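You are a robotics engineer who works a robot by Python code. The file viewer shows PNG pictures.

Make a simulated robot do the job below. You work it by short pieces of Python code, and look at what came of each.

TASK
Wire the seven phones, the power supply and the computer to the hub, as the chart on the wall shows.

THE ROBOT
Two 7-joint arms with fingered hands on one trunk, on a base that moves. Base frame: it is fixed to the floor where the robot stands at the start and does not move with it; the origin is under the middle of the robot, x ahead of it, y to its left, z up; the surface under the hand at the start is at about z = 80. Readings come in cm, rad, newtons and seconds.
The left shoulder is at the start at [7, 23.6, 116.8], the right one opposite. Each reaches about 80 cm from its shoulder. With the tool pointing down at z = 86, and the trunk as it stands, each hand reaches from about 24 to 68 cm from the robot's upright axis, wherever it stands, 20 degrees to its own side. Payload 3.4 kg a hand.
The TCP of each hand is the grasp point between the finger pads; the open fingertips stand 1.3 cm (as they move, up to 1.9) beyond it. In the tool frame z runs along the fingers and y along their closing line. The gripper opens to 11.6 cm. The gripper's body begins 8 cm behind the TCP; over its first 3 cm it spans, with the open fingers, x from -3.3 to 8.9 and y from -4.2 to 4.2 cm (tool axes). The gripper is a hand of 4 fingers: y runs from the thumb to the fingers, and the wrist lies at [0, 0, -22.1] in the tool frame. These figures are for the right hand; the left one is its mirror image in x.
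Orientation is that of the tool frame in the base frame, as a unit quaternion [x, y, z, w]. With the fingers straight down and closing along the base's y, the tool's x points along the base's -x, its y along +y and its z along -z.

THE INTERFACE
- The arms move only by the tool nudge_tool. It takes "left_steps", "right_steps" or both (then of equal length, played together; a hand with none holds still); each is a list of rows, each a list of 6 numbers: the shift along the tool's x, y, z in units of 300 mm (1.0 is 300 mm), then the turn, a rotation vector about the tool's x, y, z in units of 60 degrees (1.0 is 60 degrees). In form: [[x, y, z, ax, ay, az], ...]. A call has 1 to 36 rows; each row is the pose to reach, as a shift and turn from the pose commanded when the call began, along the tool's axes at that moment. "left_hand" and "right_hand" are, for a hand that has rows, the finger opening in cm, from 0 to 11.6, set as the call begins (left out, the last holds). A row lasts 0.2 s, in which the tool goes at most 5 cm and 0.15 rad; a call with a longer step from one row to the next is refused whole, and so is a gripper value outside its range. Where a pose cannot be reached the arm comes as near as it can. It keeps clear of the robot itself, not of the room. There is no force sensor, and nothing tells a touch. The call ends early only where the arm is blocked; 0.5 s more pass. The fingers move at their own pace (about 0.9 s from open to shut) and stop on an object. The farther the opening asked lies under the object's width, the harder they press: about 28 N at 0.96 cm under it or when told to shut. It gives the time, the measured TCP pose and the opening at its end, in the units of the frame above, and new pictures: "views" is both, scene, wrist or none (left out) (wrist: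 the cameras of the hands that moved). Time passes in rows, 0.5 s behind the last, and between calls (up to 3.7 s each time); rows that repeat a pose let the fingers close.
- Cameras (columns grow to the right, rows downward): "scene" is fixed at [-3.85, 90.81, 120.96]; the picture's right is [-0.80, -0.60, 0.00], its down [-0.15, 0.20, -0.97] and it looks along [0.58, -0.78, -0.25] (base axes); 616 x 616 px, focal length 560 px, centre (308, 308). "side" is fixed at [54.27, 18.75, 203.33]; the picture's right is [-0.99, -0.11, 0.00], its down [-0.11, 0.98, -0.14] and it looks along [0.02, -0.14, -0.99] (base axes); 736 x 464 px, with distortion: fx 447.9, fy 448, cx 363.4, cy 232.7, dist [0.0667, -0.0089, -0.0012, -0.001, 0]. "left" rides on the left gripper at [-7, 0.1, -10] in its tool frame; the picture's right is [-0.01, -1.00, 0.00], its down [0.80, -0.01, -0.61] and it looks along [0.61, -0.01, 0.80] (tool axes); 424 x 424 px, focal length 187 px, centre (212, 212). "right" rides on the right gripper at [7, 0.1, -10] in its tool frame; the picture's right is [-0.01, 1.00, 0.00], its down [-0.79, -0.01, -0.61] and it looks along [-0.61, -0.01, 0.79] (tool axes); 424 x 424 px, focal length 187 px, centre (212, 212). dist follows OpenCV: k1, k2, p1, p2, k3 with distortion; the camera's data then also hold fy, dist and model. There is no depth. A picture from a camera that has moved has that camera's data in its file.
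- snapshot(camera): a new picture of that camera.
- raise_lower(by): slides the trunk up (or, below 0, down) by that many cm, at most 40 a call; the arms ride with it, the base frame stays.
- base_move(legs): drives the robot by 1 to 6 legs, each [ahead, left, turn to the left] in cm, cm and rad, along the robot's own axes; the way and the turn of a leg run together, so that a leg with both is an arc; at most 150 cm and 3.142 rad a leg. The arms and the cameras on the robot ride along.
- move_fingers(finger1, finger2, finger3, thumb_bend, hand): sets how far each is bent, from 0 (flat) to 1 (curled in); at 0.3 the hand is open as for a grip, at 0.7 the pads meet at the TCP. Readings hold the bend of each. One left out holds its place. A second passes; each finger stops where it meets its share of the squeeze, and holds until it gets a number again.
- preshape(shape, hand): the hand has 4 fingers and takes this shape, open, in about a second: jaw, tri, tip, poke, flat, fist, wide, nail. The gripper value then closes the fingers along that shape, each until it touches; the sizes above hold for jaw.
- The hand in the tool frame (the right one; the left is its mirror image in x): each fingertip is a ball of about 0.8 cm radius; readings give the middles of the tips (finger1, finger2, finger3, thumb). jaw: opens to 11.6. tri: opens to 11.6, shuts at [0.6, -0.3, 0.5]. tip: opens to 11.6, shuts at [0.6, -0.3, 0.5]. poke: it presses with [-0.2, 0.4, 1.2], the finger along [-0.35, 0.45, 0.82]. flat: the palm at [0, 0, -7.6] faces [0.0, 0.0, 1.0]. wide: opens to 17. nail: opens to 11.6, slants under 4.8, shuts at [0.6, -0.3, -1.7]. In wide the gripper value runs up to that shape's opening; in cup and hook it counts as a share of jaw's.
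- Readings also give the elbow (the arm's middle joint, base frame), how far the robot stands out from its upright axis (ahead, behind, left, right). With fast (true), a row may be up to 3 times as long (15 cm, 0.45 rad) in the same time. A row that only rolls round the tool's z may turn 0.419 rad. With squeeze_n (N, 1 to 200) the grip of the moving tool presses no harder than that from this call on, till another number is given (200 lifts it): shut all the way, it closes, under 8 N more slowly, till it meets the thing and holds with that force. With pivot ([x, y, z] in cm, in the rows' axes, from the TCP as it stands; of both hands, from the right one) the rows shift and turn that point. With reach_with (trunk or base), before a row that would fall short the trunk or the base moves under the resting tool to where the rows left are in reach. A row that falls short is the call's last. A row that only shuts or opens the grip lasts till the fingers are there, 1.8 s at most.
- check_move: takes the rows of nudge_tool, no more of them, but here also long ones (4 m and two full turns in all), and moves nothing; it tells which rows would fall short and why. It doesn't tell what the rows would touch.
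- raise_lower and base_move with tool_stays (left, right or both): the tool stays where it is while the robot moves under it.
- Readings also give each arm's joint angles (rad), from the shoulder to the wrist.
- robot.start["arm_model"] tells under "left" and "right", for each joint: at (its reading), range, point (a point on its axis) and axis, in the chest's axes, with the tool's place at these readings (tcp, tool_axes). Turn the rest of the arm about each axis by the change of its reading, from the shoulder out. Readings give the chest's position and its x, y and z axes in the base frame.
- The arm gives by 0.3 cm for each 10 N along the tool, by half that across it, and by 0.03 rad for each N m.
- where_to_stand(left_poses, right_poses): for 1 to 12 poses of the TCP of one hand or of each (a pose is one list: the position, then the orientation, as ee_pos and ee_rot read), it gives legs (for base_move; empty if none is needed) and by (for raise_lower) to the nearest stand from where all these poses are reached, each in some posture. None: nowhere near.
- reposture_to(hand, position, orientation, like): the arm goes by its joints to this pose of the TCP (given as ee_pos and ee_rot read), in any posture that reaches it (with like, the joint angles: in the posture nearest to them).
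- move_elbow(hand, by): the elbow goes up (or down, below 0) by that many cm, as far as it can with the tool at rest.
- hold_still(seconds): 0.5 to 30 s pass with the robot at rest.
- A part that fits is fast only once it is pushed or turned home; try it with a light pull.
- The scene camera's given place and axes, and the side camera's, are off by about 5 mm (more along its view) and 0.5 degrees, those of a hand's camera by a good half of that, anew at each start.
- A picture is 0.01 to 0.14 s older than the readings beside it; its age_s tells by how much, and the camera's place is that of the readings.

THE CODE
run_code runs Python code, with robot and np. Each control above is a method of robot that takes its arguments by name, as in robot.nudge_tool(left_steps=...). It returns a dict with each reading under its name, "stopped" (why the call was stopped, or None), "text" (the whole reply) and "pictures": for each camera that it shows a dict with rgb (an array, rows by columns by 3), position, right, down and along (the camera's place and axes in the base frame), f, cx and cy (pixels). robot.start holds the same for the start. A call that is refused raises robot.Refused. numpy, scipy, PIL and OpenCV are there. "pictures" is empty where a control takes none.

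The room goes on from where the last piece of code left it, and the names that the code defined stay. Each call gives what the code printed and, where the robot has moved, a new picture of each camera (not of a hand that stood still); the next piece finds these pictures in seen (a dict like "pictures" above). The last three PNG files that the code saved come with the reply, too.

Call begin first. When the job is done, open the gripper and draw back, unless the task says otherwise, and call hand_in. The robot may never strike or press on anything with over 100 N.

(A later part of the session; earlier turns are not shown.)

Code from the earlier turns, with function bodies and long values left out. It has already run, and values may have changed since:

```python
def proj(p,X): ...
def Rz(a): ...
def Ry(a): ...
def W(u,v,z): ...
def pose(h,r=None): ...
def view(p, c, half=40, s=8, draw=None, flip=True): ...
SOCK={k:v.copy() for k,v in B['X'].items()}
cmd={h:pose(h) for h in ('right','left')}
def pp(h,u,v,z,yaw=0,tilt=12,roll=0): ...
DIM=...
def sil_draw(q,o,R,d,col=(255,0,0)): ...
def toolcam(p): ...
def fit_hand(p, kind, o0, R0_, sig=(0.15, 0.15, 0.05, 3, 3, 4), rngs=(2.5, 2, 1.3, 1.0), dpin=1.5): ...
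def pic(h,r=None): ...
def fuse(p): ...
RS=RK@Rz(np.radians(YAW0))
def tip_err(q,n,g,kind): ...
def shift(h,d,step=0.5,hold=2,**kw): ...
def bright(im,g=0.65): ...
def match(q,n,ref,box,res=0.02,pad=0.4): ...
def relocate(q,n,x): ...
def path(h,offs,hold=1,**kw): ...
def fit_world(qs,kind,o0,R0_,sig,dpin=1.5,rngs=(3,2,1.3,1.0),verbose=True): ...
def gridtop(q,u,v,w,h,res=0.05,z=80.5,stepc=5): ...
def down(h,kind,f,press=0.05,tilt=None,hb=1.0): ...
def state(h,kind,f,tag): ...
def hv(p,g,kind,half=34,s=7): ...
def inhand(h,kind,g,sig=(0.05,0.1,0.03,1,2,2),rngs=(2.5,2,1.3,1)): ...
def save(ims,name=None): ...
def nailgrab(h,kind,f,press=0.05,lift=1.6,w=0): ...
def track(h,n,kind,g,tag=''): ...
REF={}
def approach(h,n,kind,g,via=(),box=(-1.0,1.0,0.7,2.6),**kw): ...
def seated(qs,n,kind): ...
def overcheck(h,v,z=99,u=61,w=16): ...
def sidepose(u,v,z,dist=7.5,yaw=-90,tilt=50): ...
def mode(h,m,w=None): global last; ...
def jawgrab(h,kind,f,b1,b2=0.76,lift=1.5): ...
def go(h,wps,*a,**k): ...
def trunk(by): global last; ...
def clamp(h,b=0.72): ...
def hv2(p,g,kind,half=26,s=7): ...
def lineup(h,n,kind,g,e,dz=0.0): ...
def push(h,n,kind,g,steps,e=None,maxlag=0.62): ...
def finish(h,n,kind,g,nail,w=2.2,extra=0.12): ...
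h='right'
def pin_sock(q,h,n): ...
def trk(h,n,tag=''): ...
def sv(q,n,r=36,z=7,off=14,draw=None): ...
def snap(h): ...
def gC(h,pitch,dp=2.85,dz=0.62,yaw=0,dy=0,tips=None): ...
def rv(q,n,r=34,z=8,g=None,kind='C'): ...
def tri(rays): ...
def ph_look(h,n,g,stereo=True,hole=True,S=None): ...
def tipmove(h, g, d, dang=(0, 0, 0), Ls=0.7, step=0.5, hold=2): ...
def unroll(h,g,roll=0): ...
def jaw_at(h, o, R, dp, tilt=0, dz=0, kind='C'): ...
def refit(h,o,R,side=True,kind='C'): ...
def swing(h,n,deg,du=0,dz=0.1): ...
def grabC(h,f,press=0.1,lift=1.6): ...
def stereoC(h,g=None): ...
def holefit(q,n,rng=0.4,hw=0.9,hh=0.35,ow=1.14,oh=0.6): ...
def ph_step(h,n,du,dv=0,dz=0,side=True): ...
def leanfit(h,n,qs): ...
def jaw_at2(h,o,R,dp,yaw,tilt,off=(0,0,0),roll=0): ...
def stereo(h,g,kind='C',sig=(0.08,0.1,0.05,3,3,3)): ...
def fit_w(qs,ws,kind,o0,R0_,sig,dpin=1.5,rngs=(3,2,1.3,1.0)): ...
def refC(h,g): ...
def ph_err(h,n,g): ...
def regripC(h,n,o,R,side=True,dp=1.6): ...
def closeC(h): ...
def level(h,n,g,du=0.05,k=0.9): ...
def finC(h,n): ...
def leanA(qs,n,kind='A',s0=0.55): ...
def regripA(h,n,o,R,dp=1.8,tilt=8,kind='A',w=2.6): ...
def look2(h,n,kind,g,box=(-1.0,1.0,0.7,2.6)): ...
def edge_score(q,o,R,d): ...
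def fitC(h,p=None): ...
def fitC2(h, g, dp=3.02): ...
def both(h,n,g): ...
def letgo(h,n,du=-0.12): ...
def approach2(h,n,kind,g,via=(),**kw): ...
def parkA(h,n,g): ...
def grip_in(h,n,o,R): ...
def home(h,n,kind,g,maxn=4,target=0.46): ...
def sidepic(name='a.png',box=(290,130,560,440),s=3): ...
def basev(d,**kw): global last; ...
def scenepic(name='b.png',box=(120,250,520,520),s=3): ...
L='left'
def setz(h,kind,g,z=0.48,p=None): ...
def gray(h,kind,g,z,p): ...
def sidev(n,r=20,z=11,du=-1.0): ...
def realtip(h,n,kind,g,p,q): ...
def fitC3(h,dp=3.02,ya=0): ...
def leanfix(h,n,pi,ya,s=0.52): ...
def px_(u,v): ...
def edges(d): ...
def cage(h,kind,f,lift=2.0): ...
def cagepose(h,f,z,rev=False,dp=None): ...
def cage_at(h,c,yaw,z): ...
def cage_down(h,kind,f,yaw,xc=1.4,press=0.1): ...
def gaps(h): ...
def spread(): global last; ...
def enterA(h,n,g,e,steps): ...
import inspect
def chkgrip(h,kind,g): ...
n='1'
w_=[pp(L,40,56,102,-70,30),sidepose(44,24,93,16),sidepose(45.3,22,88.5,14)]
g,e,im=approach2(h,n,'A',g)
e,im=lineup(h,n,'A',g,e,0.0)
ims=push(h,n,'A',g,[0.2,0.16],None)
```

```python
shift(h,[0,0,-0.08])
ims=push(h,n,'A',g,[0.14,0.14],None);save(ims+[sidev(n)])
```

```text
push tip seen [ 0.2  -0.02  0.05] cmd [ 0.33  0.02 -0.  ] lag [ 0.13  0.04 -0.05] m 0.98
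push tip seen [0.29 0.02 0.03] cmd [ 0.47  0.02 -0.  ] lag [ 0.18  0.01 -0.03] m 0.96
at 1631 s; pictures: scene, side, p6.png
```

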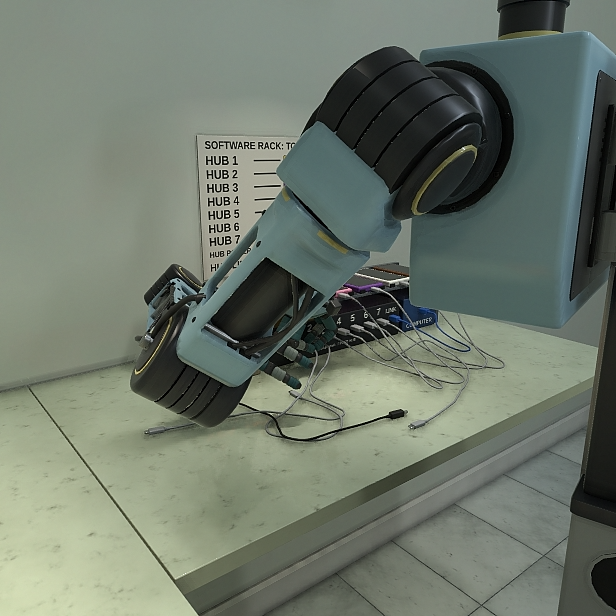

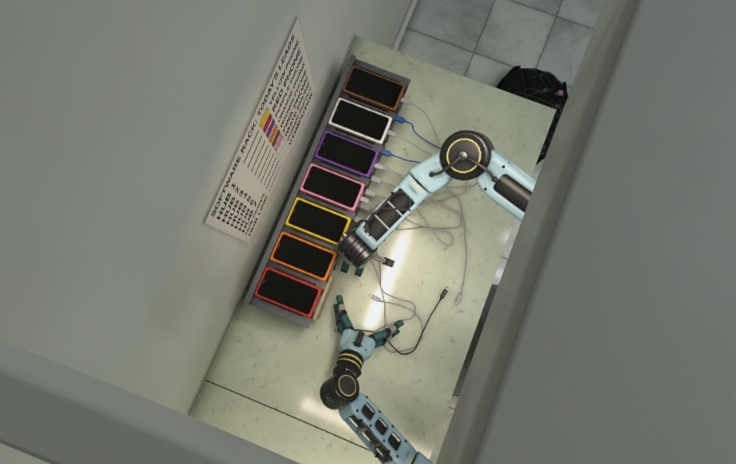

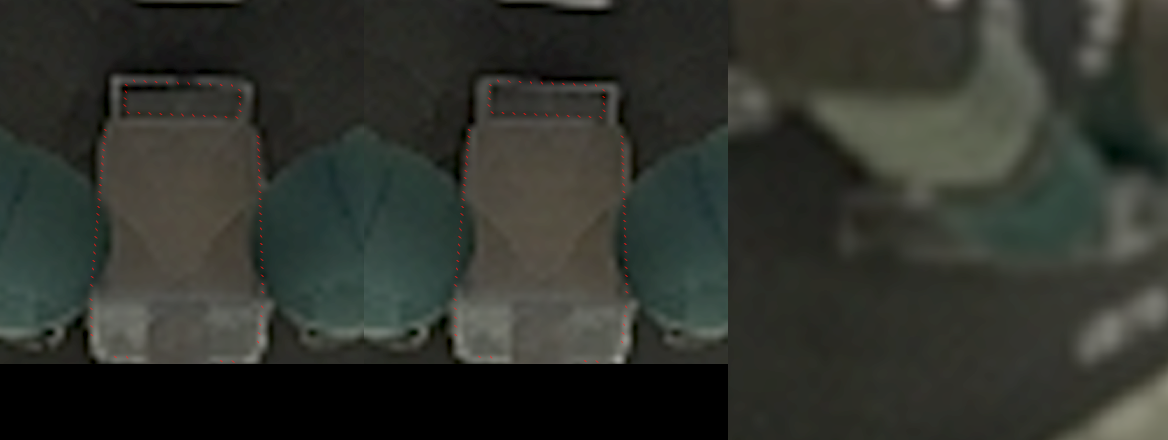

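```python
p=pic(h);q0=fuse(p);x,sc_=match(q0,n,REF[n][0],REF[n][1]);q=relocate(q0,n,x)
g2=fit_hand(p,'A',*g,sig=(0.02,0.05,0.004,1,6,2),dpin=1.95,rngs=(2.5,2,1.3,1))
print(tip_err(q,n,g2,'A'))
c=proj(q,W(*SOCK[n]))[0]
save([bright(view(q,c-[0,12],30,12),.55),bright(view(q,c-[0,12],30,12,sil_draw(toolcam(p),*g2,DIM['A'])),.55)])
```

```text
in hand: shift [-0.087 -0.01  -0.   ] roll,pitch,yaw [-0.2 -1.6 -0.2] n 56 med px 0.23
(array([ 0.199, -0.004,  0.111]), array([-0.752, -1.334, -0.406]))
at 1631 s; pictures: p0.png
```

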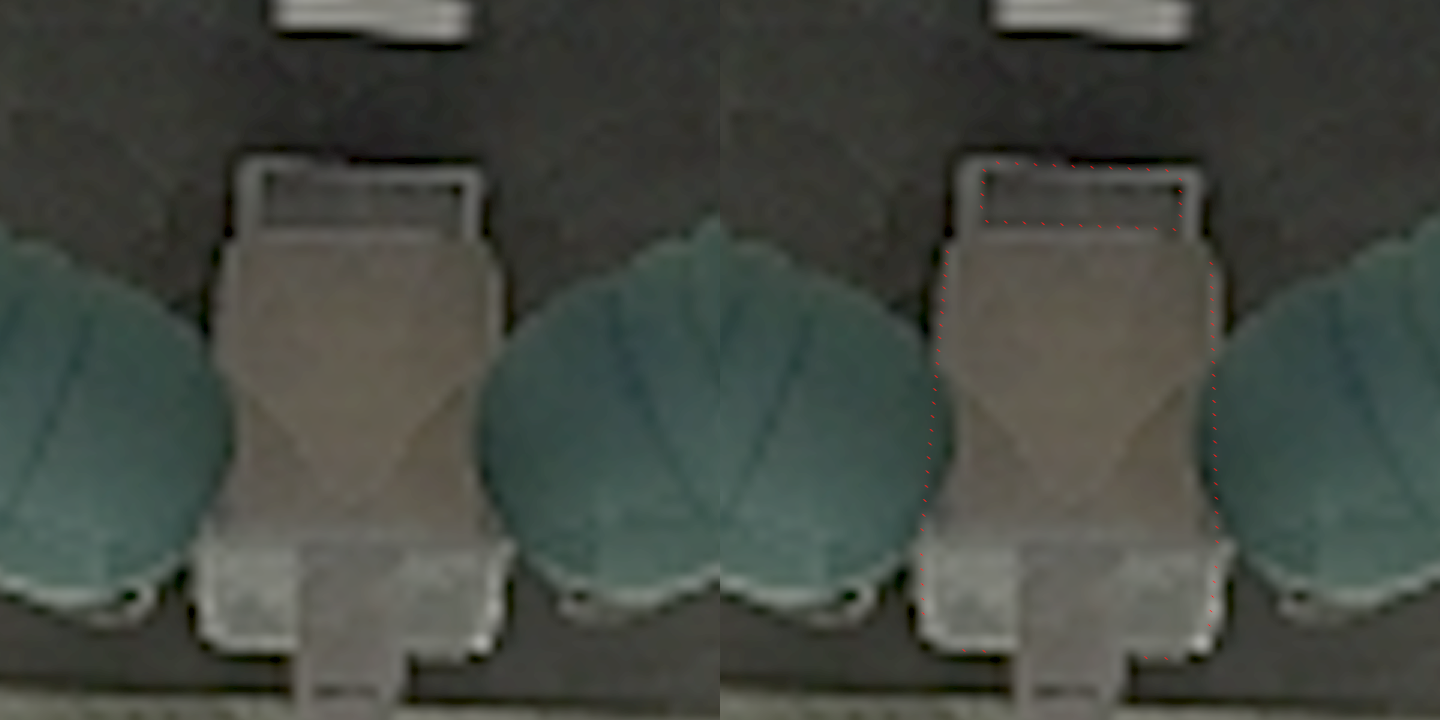

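```python
def big(h,n,half=30,s=12):
    p=pic(h);q0=fuse(p);x,sc_=match(q0,n,REF[n][0],REF[n][1]);q=relocate(q0,n,x);c=proj(q,W(*SOCK[n]))[0]
    return bright(view(q,c-[0,12],half,s),.55)
a=big(h,n)
ims=push(h,n,'A',g,[0.13],None);save([a,big(h,n),sidev(n)])
```

```text
push tip seen [ 0.3  -0.01  0.08] cmd [ 0.6   0.02 -0.  ] lag [ 0.31  0.03 -0.09] m 0.99
at 1631 s; pictures: scene, side, p1.png
```

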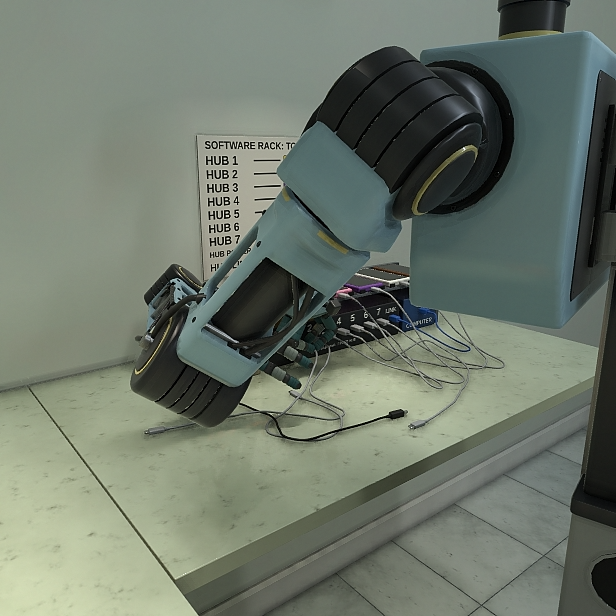

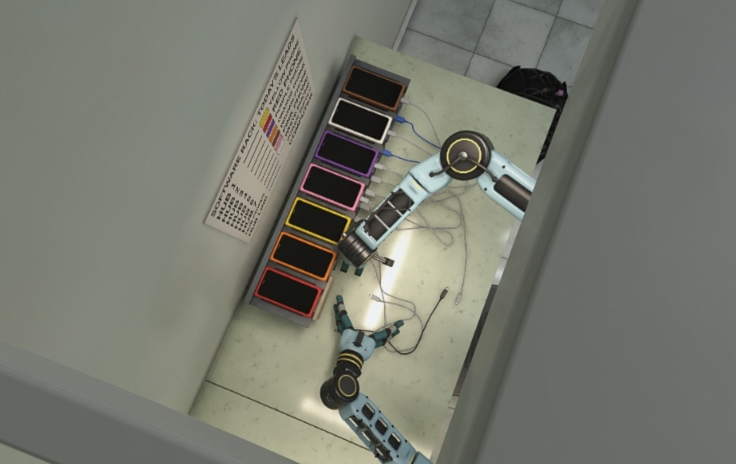

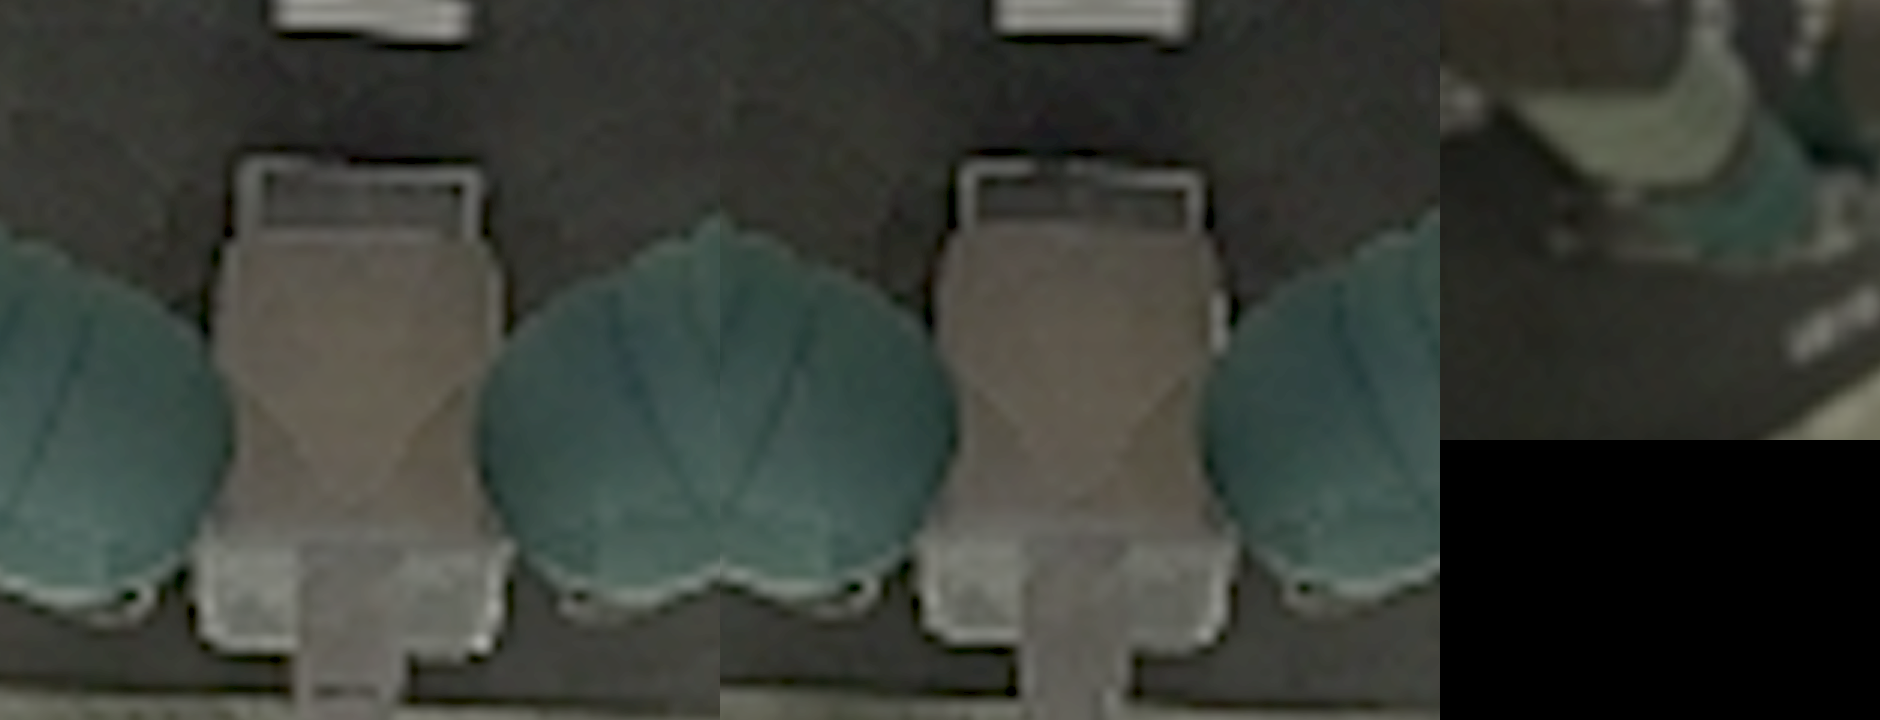

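```python
shift(h,[-0.2,0,0],step=0.25,hold=1)
shift(h,[0,0,0],w=2.2,hold=6)
a=big(h,n,30,9);s1=sidev(n)
path(h,[(0,0,0.5),(-0.1,0,1.2),(-0.2,0,2.6)])
save([a,big(h,n,30,9),s1,sidev(n)])
```

```text
at 1635 s; pictures: scene, right, side, p2.png
```

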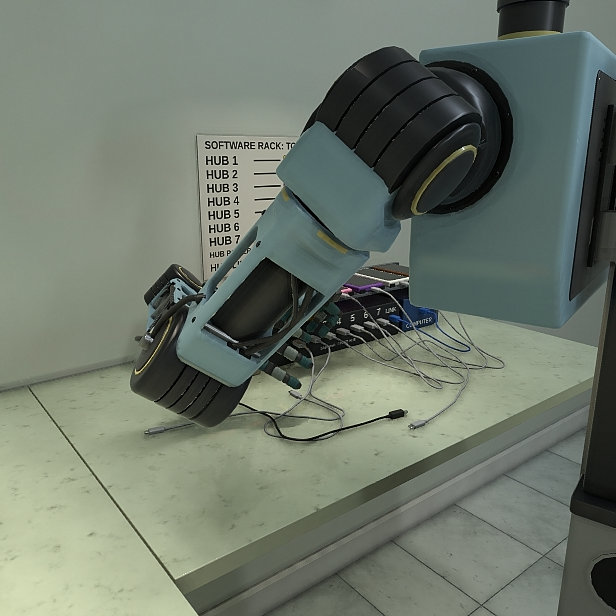

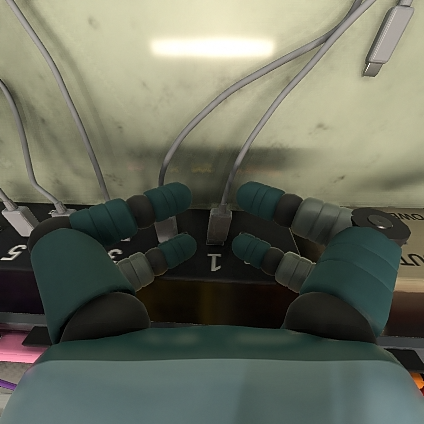

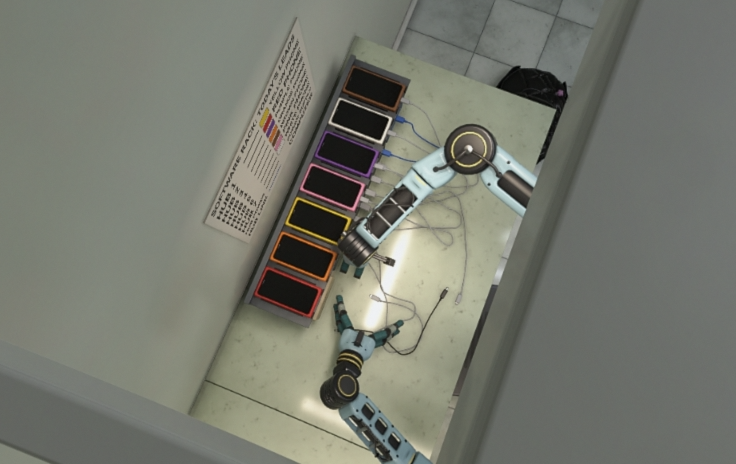

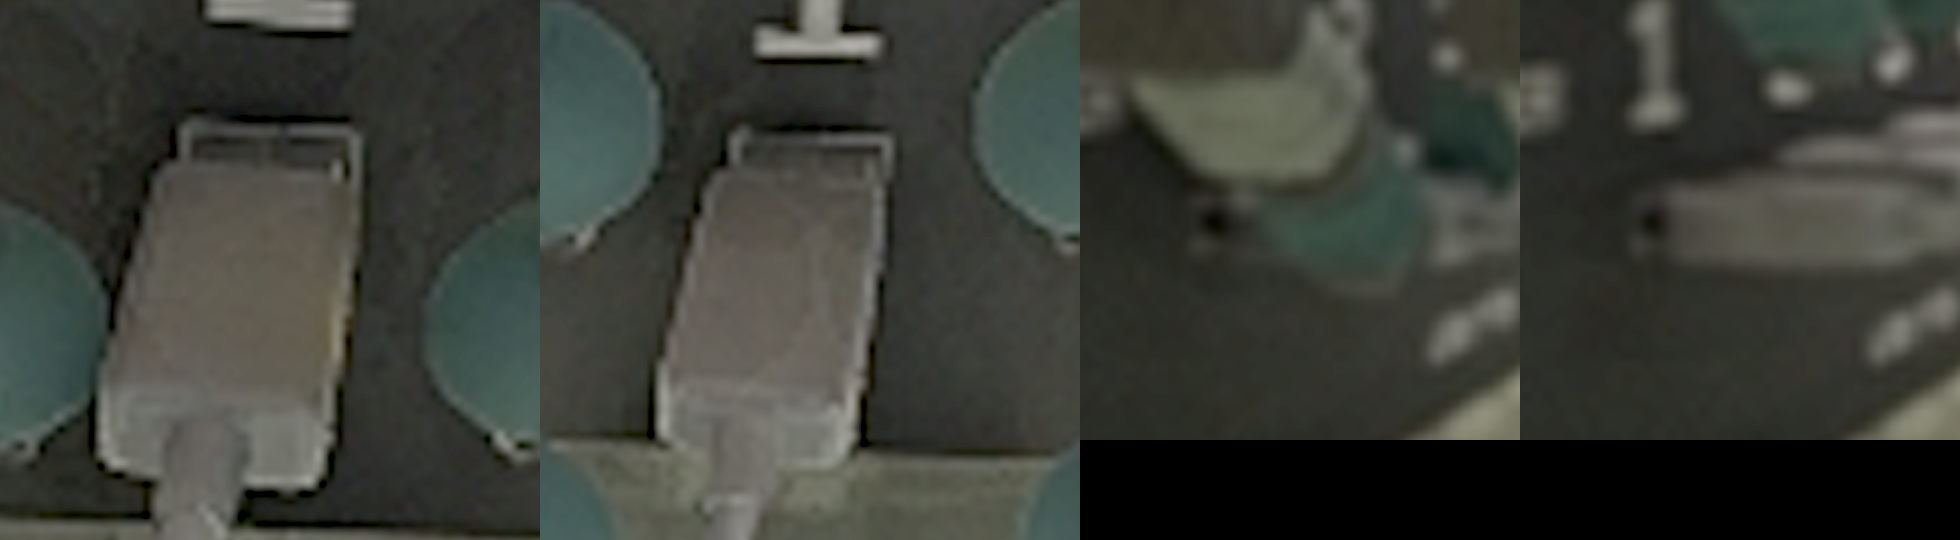

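```python
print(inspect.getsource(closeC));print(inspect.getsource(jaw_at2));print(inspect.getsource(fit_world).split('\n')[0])
p=pic(h);q0=fuse(p);x,sc_=match(q0,n,REF[n][0],REF[n][1]);q=relocate(q0,n,x)
R=RS@Rz(np.radians(-8))@Ry(np.radians(-1.0));o=W(*SOCK[n])+RS[:,0]*0.3-R[:,0]*0.88
o2,R2=fit_world([q],'A',o,R,(0.1,0.1,0.01,2,2,5),rngs=(2.5,1.8,1.3,1.0))
print(RS.T@(o2-W(*SOCK[n])),np.degrees(np.arctan2(*(RS.T@R2[:,0])[[1,0]])),np.degrees(np.arcsin((RS.T@R2[:,0])[2])))
c=proj(q,W(*SOCK[n]))[0]
save([bright(view(q,c-[0,12],30,9,sil_draw(q,o,R,DIM['A'])),.55),bright(view(q,c-[0,12],30,9,sil_draw(q,o2,R2,DIM['A'])),.55)])
```

```text
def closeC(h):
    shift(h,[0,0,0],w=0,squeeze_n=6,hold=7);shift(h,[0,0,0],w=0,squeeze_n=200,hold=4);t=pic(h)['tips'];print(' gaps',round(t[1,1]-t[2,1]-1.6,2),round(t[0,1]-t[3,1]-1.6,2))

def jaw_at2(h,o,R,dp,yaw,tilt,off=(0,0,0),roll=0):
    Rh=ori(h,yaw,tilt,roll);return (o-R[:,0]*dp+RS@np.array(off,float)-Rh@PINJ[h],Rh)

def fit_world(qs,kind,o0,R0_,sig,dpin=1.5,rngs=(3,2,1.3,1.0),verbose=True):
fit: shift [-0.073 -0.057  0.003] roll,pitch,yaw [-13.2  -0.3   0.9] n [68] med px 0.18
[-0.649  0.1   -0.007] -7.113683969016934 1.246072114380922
at 1635 s; pictures: p3.png
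```

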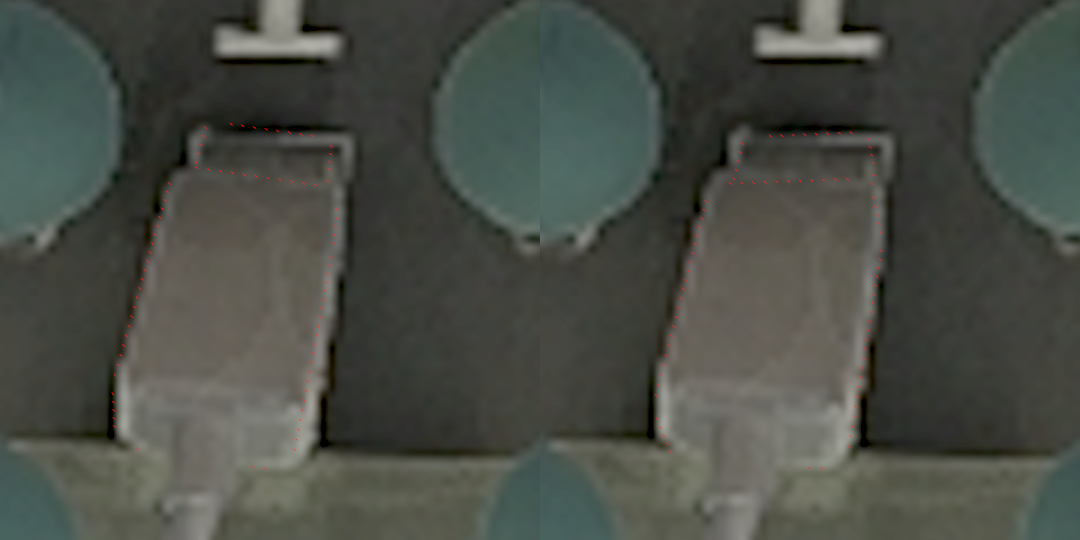

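```python
R=RS@Rz(np.radians(-5))@Ry(np.radians(-1.0));o=W(*SOCK[n])+RS@np.array([-0.6,0.09,0])
g,e,ims=regripA(h,n,o,R)
save(ims+[sidev(n)])
```

```text
pinch in plug [-1.85  0.02  0.89] 0.97
 pinch in plug [-1.62  0.07 -0.07] 0.97
at 1643 s; pictures: scene, right, side, p4.png
```

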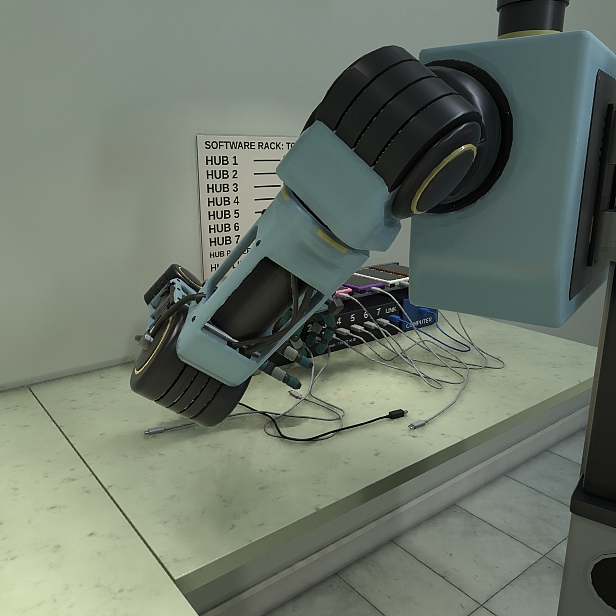

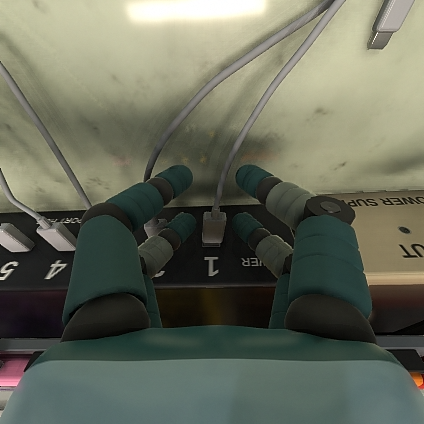

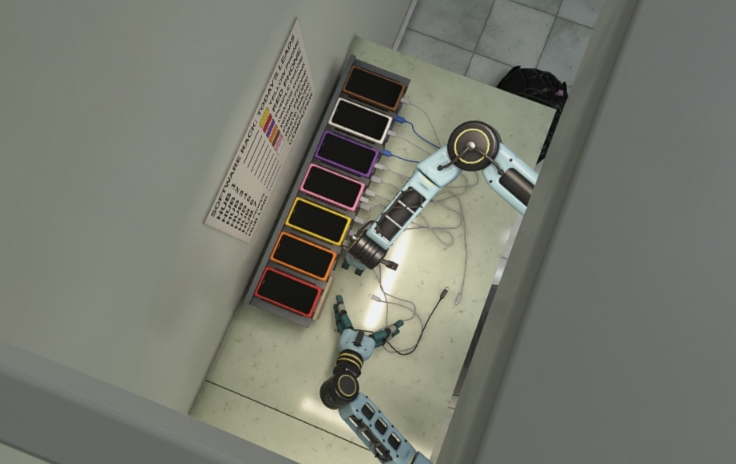

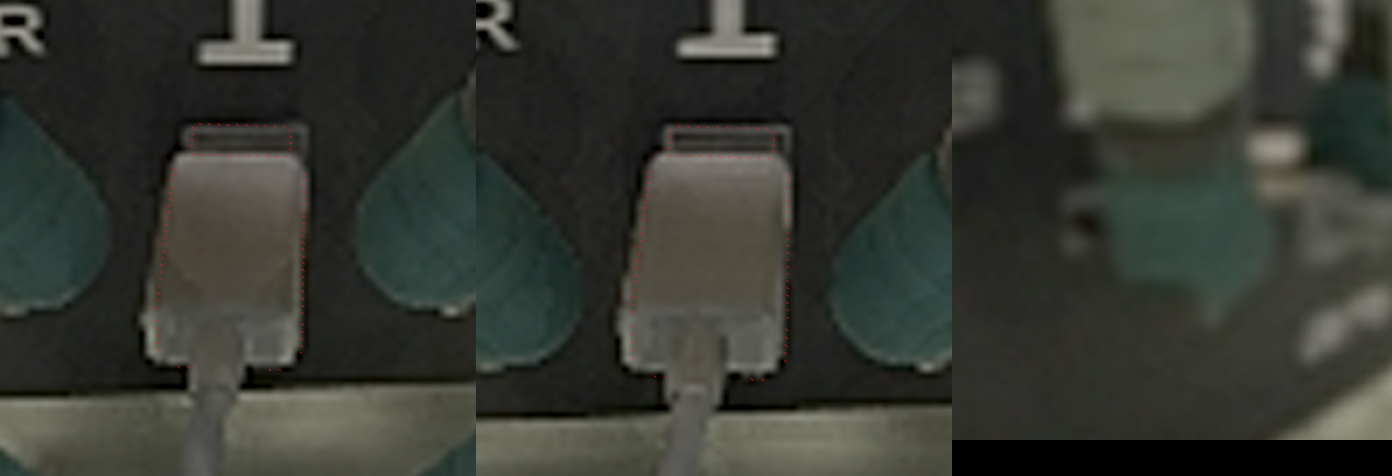

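```python
shift(h,[-0.1,-0.12,0.02])
g,im=grip_in(h,n,o,R)
p=pic(h);g2=fit_hand(p,'A',*g,sig=(0.05,0.15,0.004,0.5,1,4),dpin=1.7,rngs=(2.5,2,1.3,1))
q0=fuse(p);x,sc_=match(q0,n,REF[n][0],REF[n][1]);q=relocate(q0,n,x);print(tip_err(q,n,g2,'A'), tip_err({'tcp':cmd[h]},n,g2,'A'))
save([im,hv(p,g2,'A'),sidev(n)])
```

```text
gaps 0.89 -0.65
in hand: shift [-0.001 -0.095  0.   ] roll,pitch,yaw [ 0.1 -0.1  3.6] n 55 med px 0.12
(array([0.326, 0.078, 0.022]), array([ 0.024, -1.119, -1.442])) (array([ 0.304,  0.063, -0.013]), array([ 0.184, -1.077, -1.653]))
at 1648 s; pictures: scene, right, side, p5.png
```

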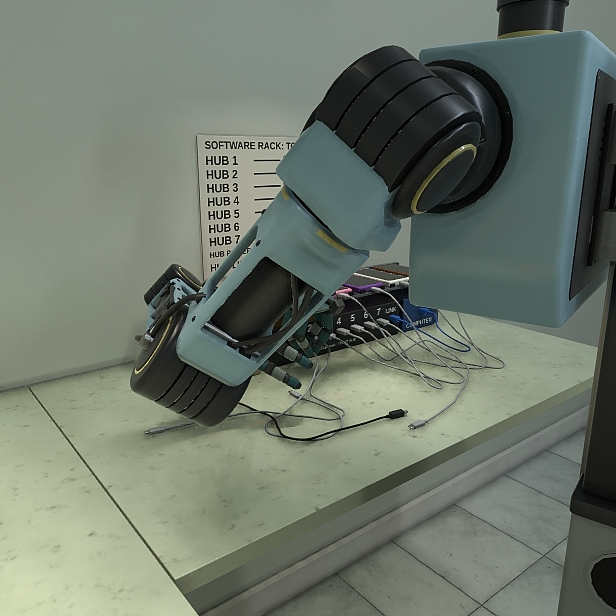

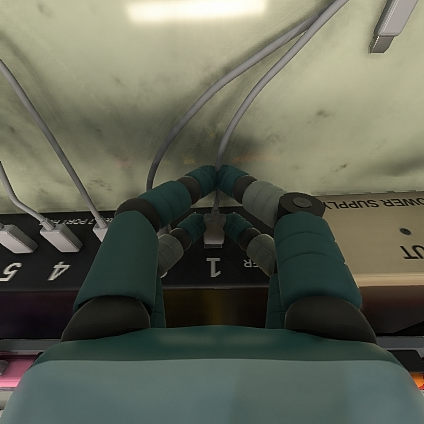

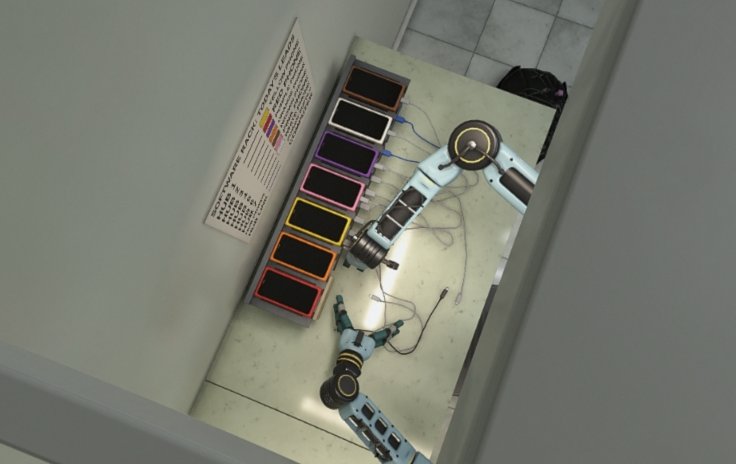

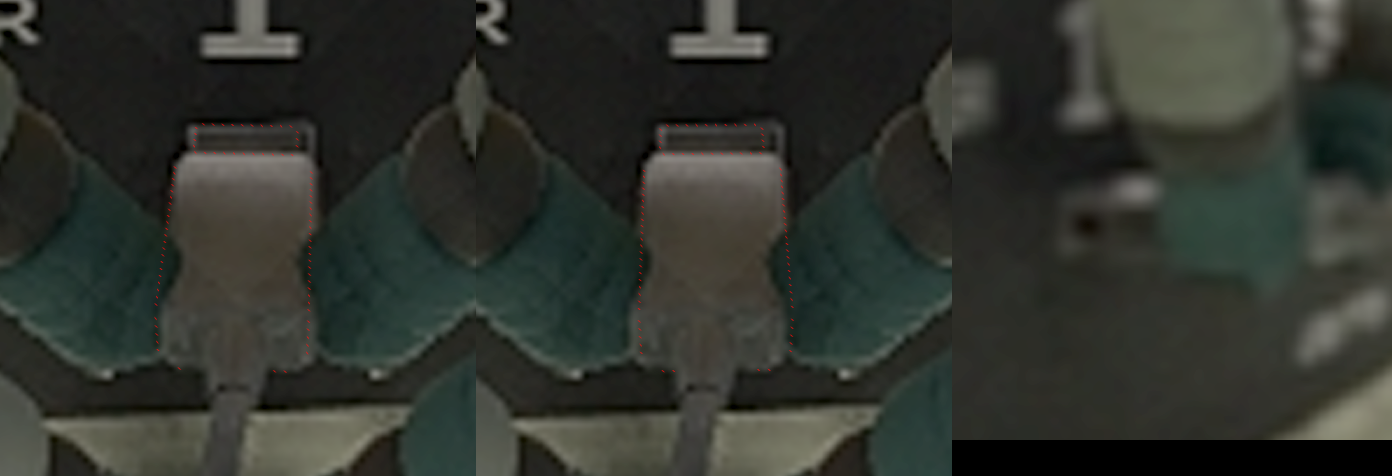

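```python
g=g2
shift(h,[0,-0.11,0.0])
ims=push(h,n,'A',g,[0.2,0.2,0.2,0.15],None);save(ims+[sidev(n)])
```

```text
push tip seen [0.32 0.   0.03] cmd [ 0.5  -0.05 -0.01] lag [ 0.18 -0.05 -0.05] m 0.97
push tip seen [0.46 0.02 0.02] cmd [ 0.7  -0.05 -0.01] lag [ 0.24 -0.07 -0.04] m 0.97
push tip seen [ 0.55  0.04 -0.01] cmd [ 0.9  -0.05 -0.01] lag [ 0.35 -0.08  0.  ] m 0.97
push tip seen [ 0.65  0.04 -0.05] cmd [ 1.05 -0.05 -0.01] lag [ 0.41 -0.09  0.04] m 0.96
at 1656 s; pictures: scene, side, p6.png
```

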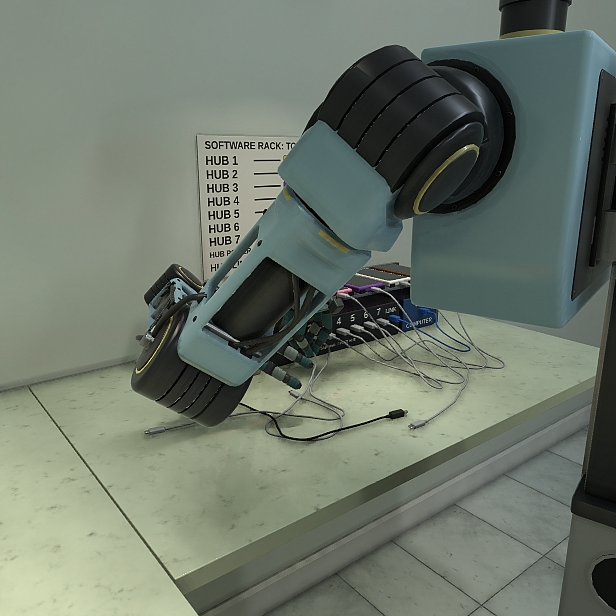

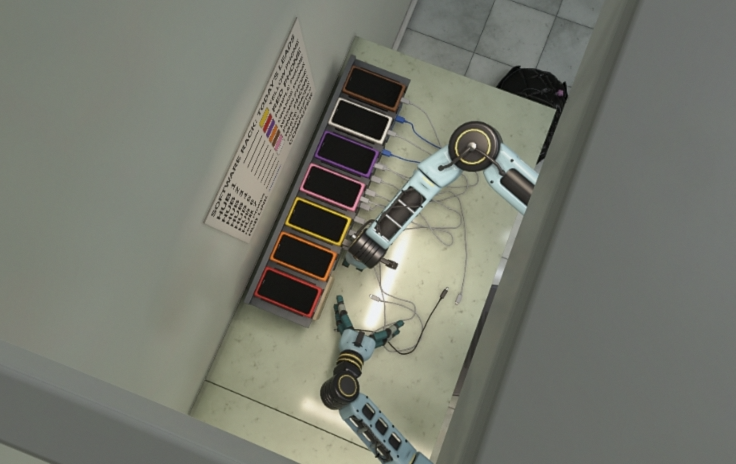

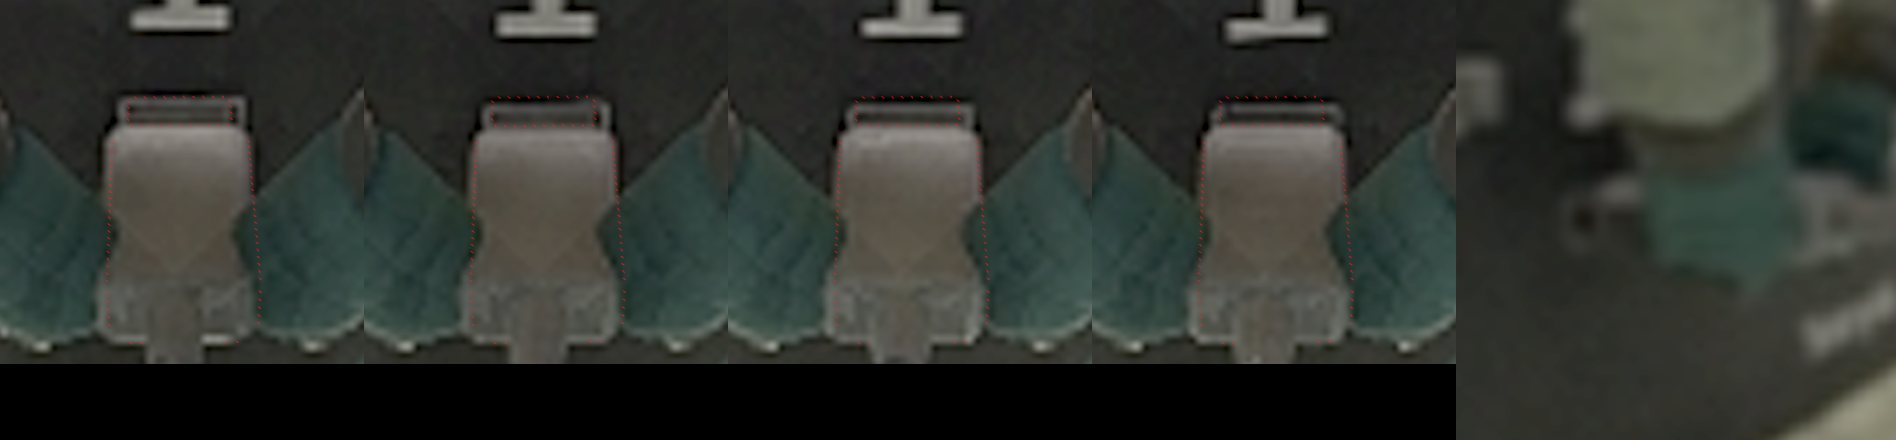

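```python
ims=push(h,n,'A',g,[0.15,0.15,0.15],None);save(ims+[sidev(n)])
```

```text
push tip seen [0.9  0.   0.01] cmd [ 1.2  -0.05 -0.01] lag [ 0.31 -0.05 -0.02] m 0.97
push tip seen [ 0.97 -0.   -0.04] cmd [ 1.35 -0.05 -0.01] lag [ 0.38 -0.04  0.02] m 0.96
push tip seen [ 0.99 -0.   -0.05] cmd [ 1.5  -0.05 -0.01] lag [ 0.52 -0.04  0.03] m 0.97
at 1658 s; pictures: scene, right, side, p0.png
```

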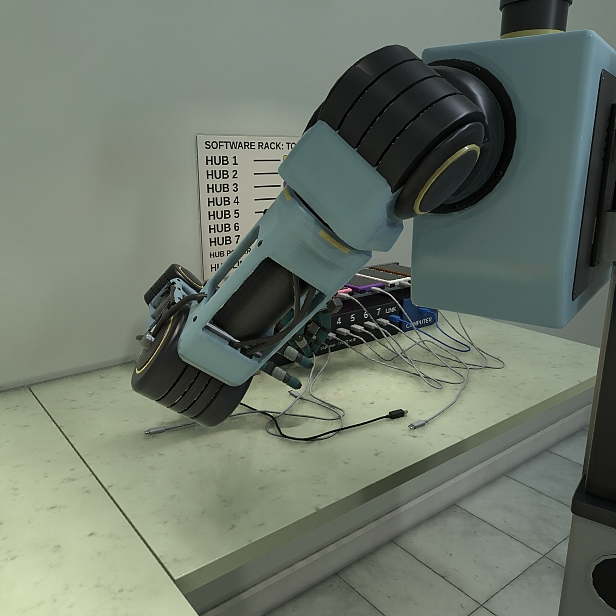

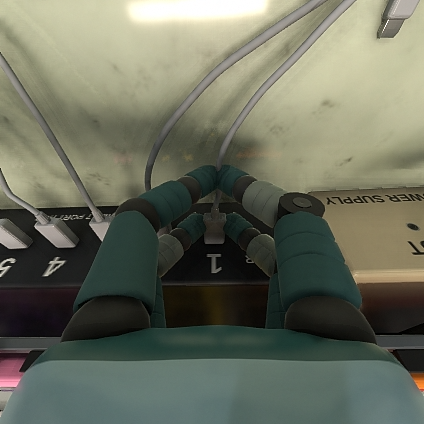

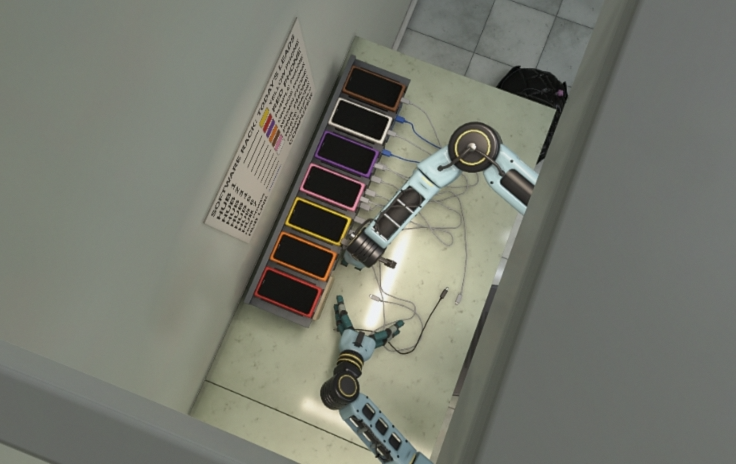

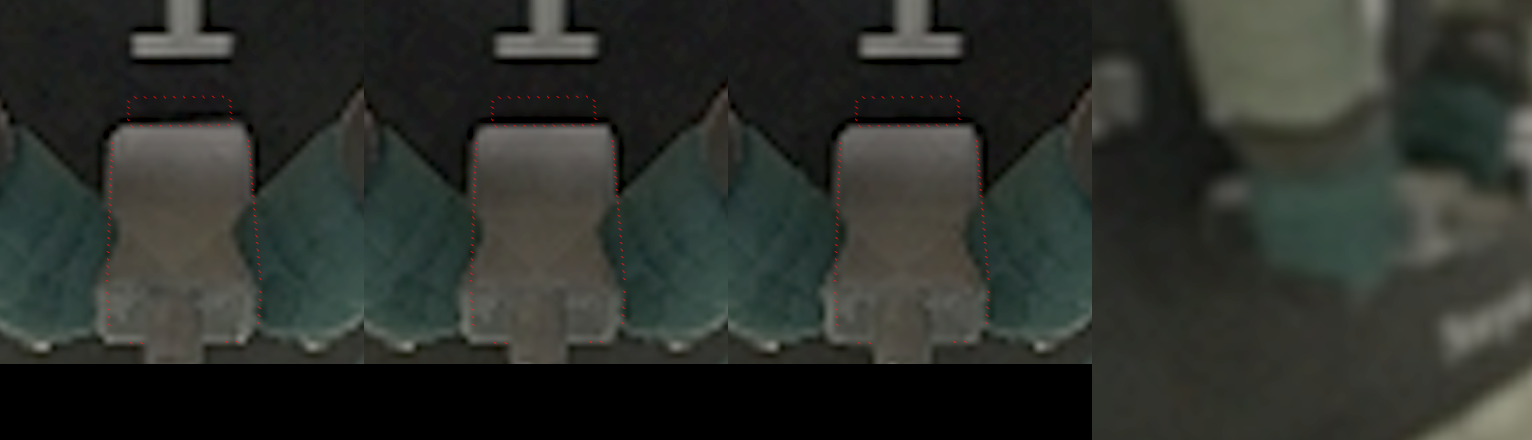

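```python
ims=finish(h,n,'A',g,True,w=2.3,extra=0);save(ims[:4]+[sidev(n)])
```

```text
home? tip seen [ 0.99  0.02 -0.04] cmd [ 1.5  -0.05 -0.01] lag [ 0.51 -0.06  0.03] m 0.97
pull  tip seen [ 0.96 -0.02 -0.04] cmd [ 0.77 -0.05 -0.01] lag [-0.19 -0.03  0.03] m 0.97
open  tip seen [ 0.96  0.01 -0.03] cmd [ 0.92 -0.05 -0.01] lag [-0.04 -0.06  0.01] m 0.97
up    tip seen [0.15 0.   2.55] cmd [ 0.12 -0.05  2.59] lag [-0.03 -0.05  0.04] m 0.96
fit: shift [-0.275  0.02   0.17 ] roll,pitch,yaw [-0.3  1.8 -2.8] n [69, 70] med px 0.19
body front from face [-0.27  0.02  0.17]
at 1663 s; pictures: scene, right, side
```

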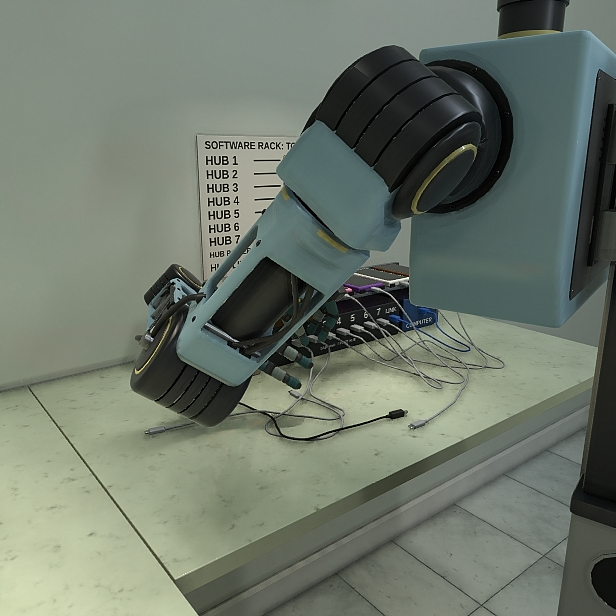

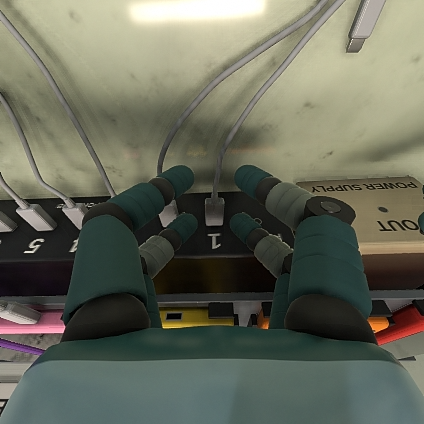

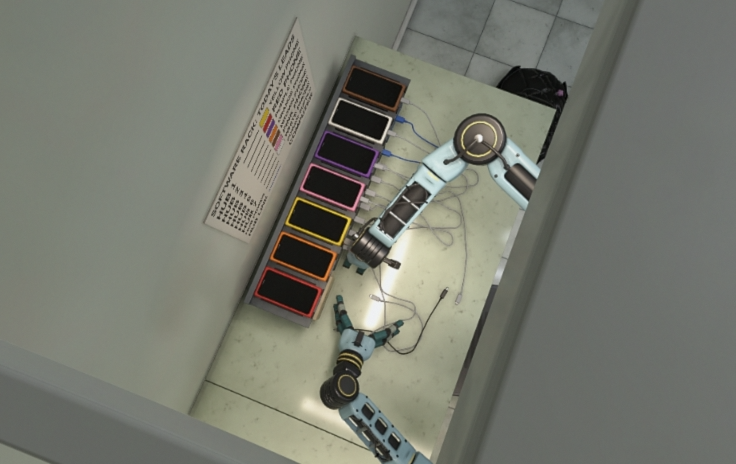

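```python
cmd[L]=pose(L)
go(L,[sidepose(44,26,94,16),pp(L,40,60,102,-70,30)],astep=0.14)
go(L,[pp(L,32,66,106,0,20)],astep=0.14)
shift(h,[-3,0,3],step=1.5,w=8)
go(h,[pp(h,44,34,102,0,0)],astep=0.14)
q=fuse(pic(h))
sidepic('a.png',box=(290,200,500,420),s=4)
save([bright(gridtop(q,37,38,52,42,0.04,z=80.4),.8)])
```

```text
left pinch [ 40.16   59.845 101.777] err [ 0.158 -0.156 -0.224] deg [-0.02  0.01  0.04]
left pinch [ 31.869  66.118 105.718] err [-0.131  0.127 -0.285] deg [ 0.35 -0.08 -0.22]
right pinch [ 43.814  34.052 102.152] err [-0.184  0.056  0.16 ] deg [-0.03  0.23 -0.14]
at 1672 s; pictures: scene, right, left, side, a.png, p2.png
```

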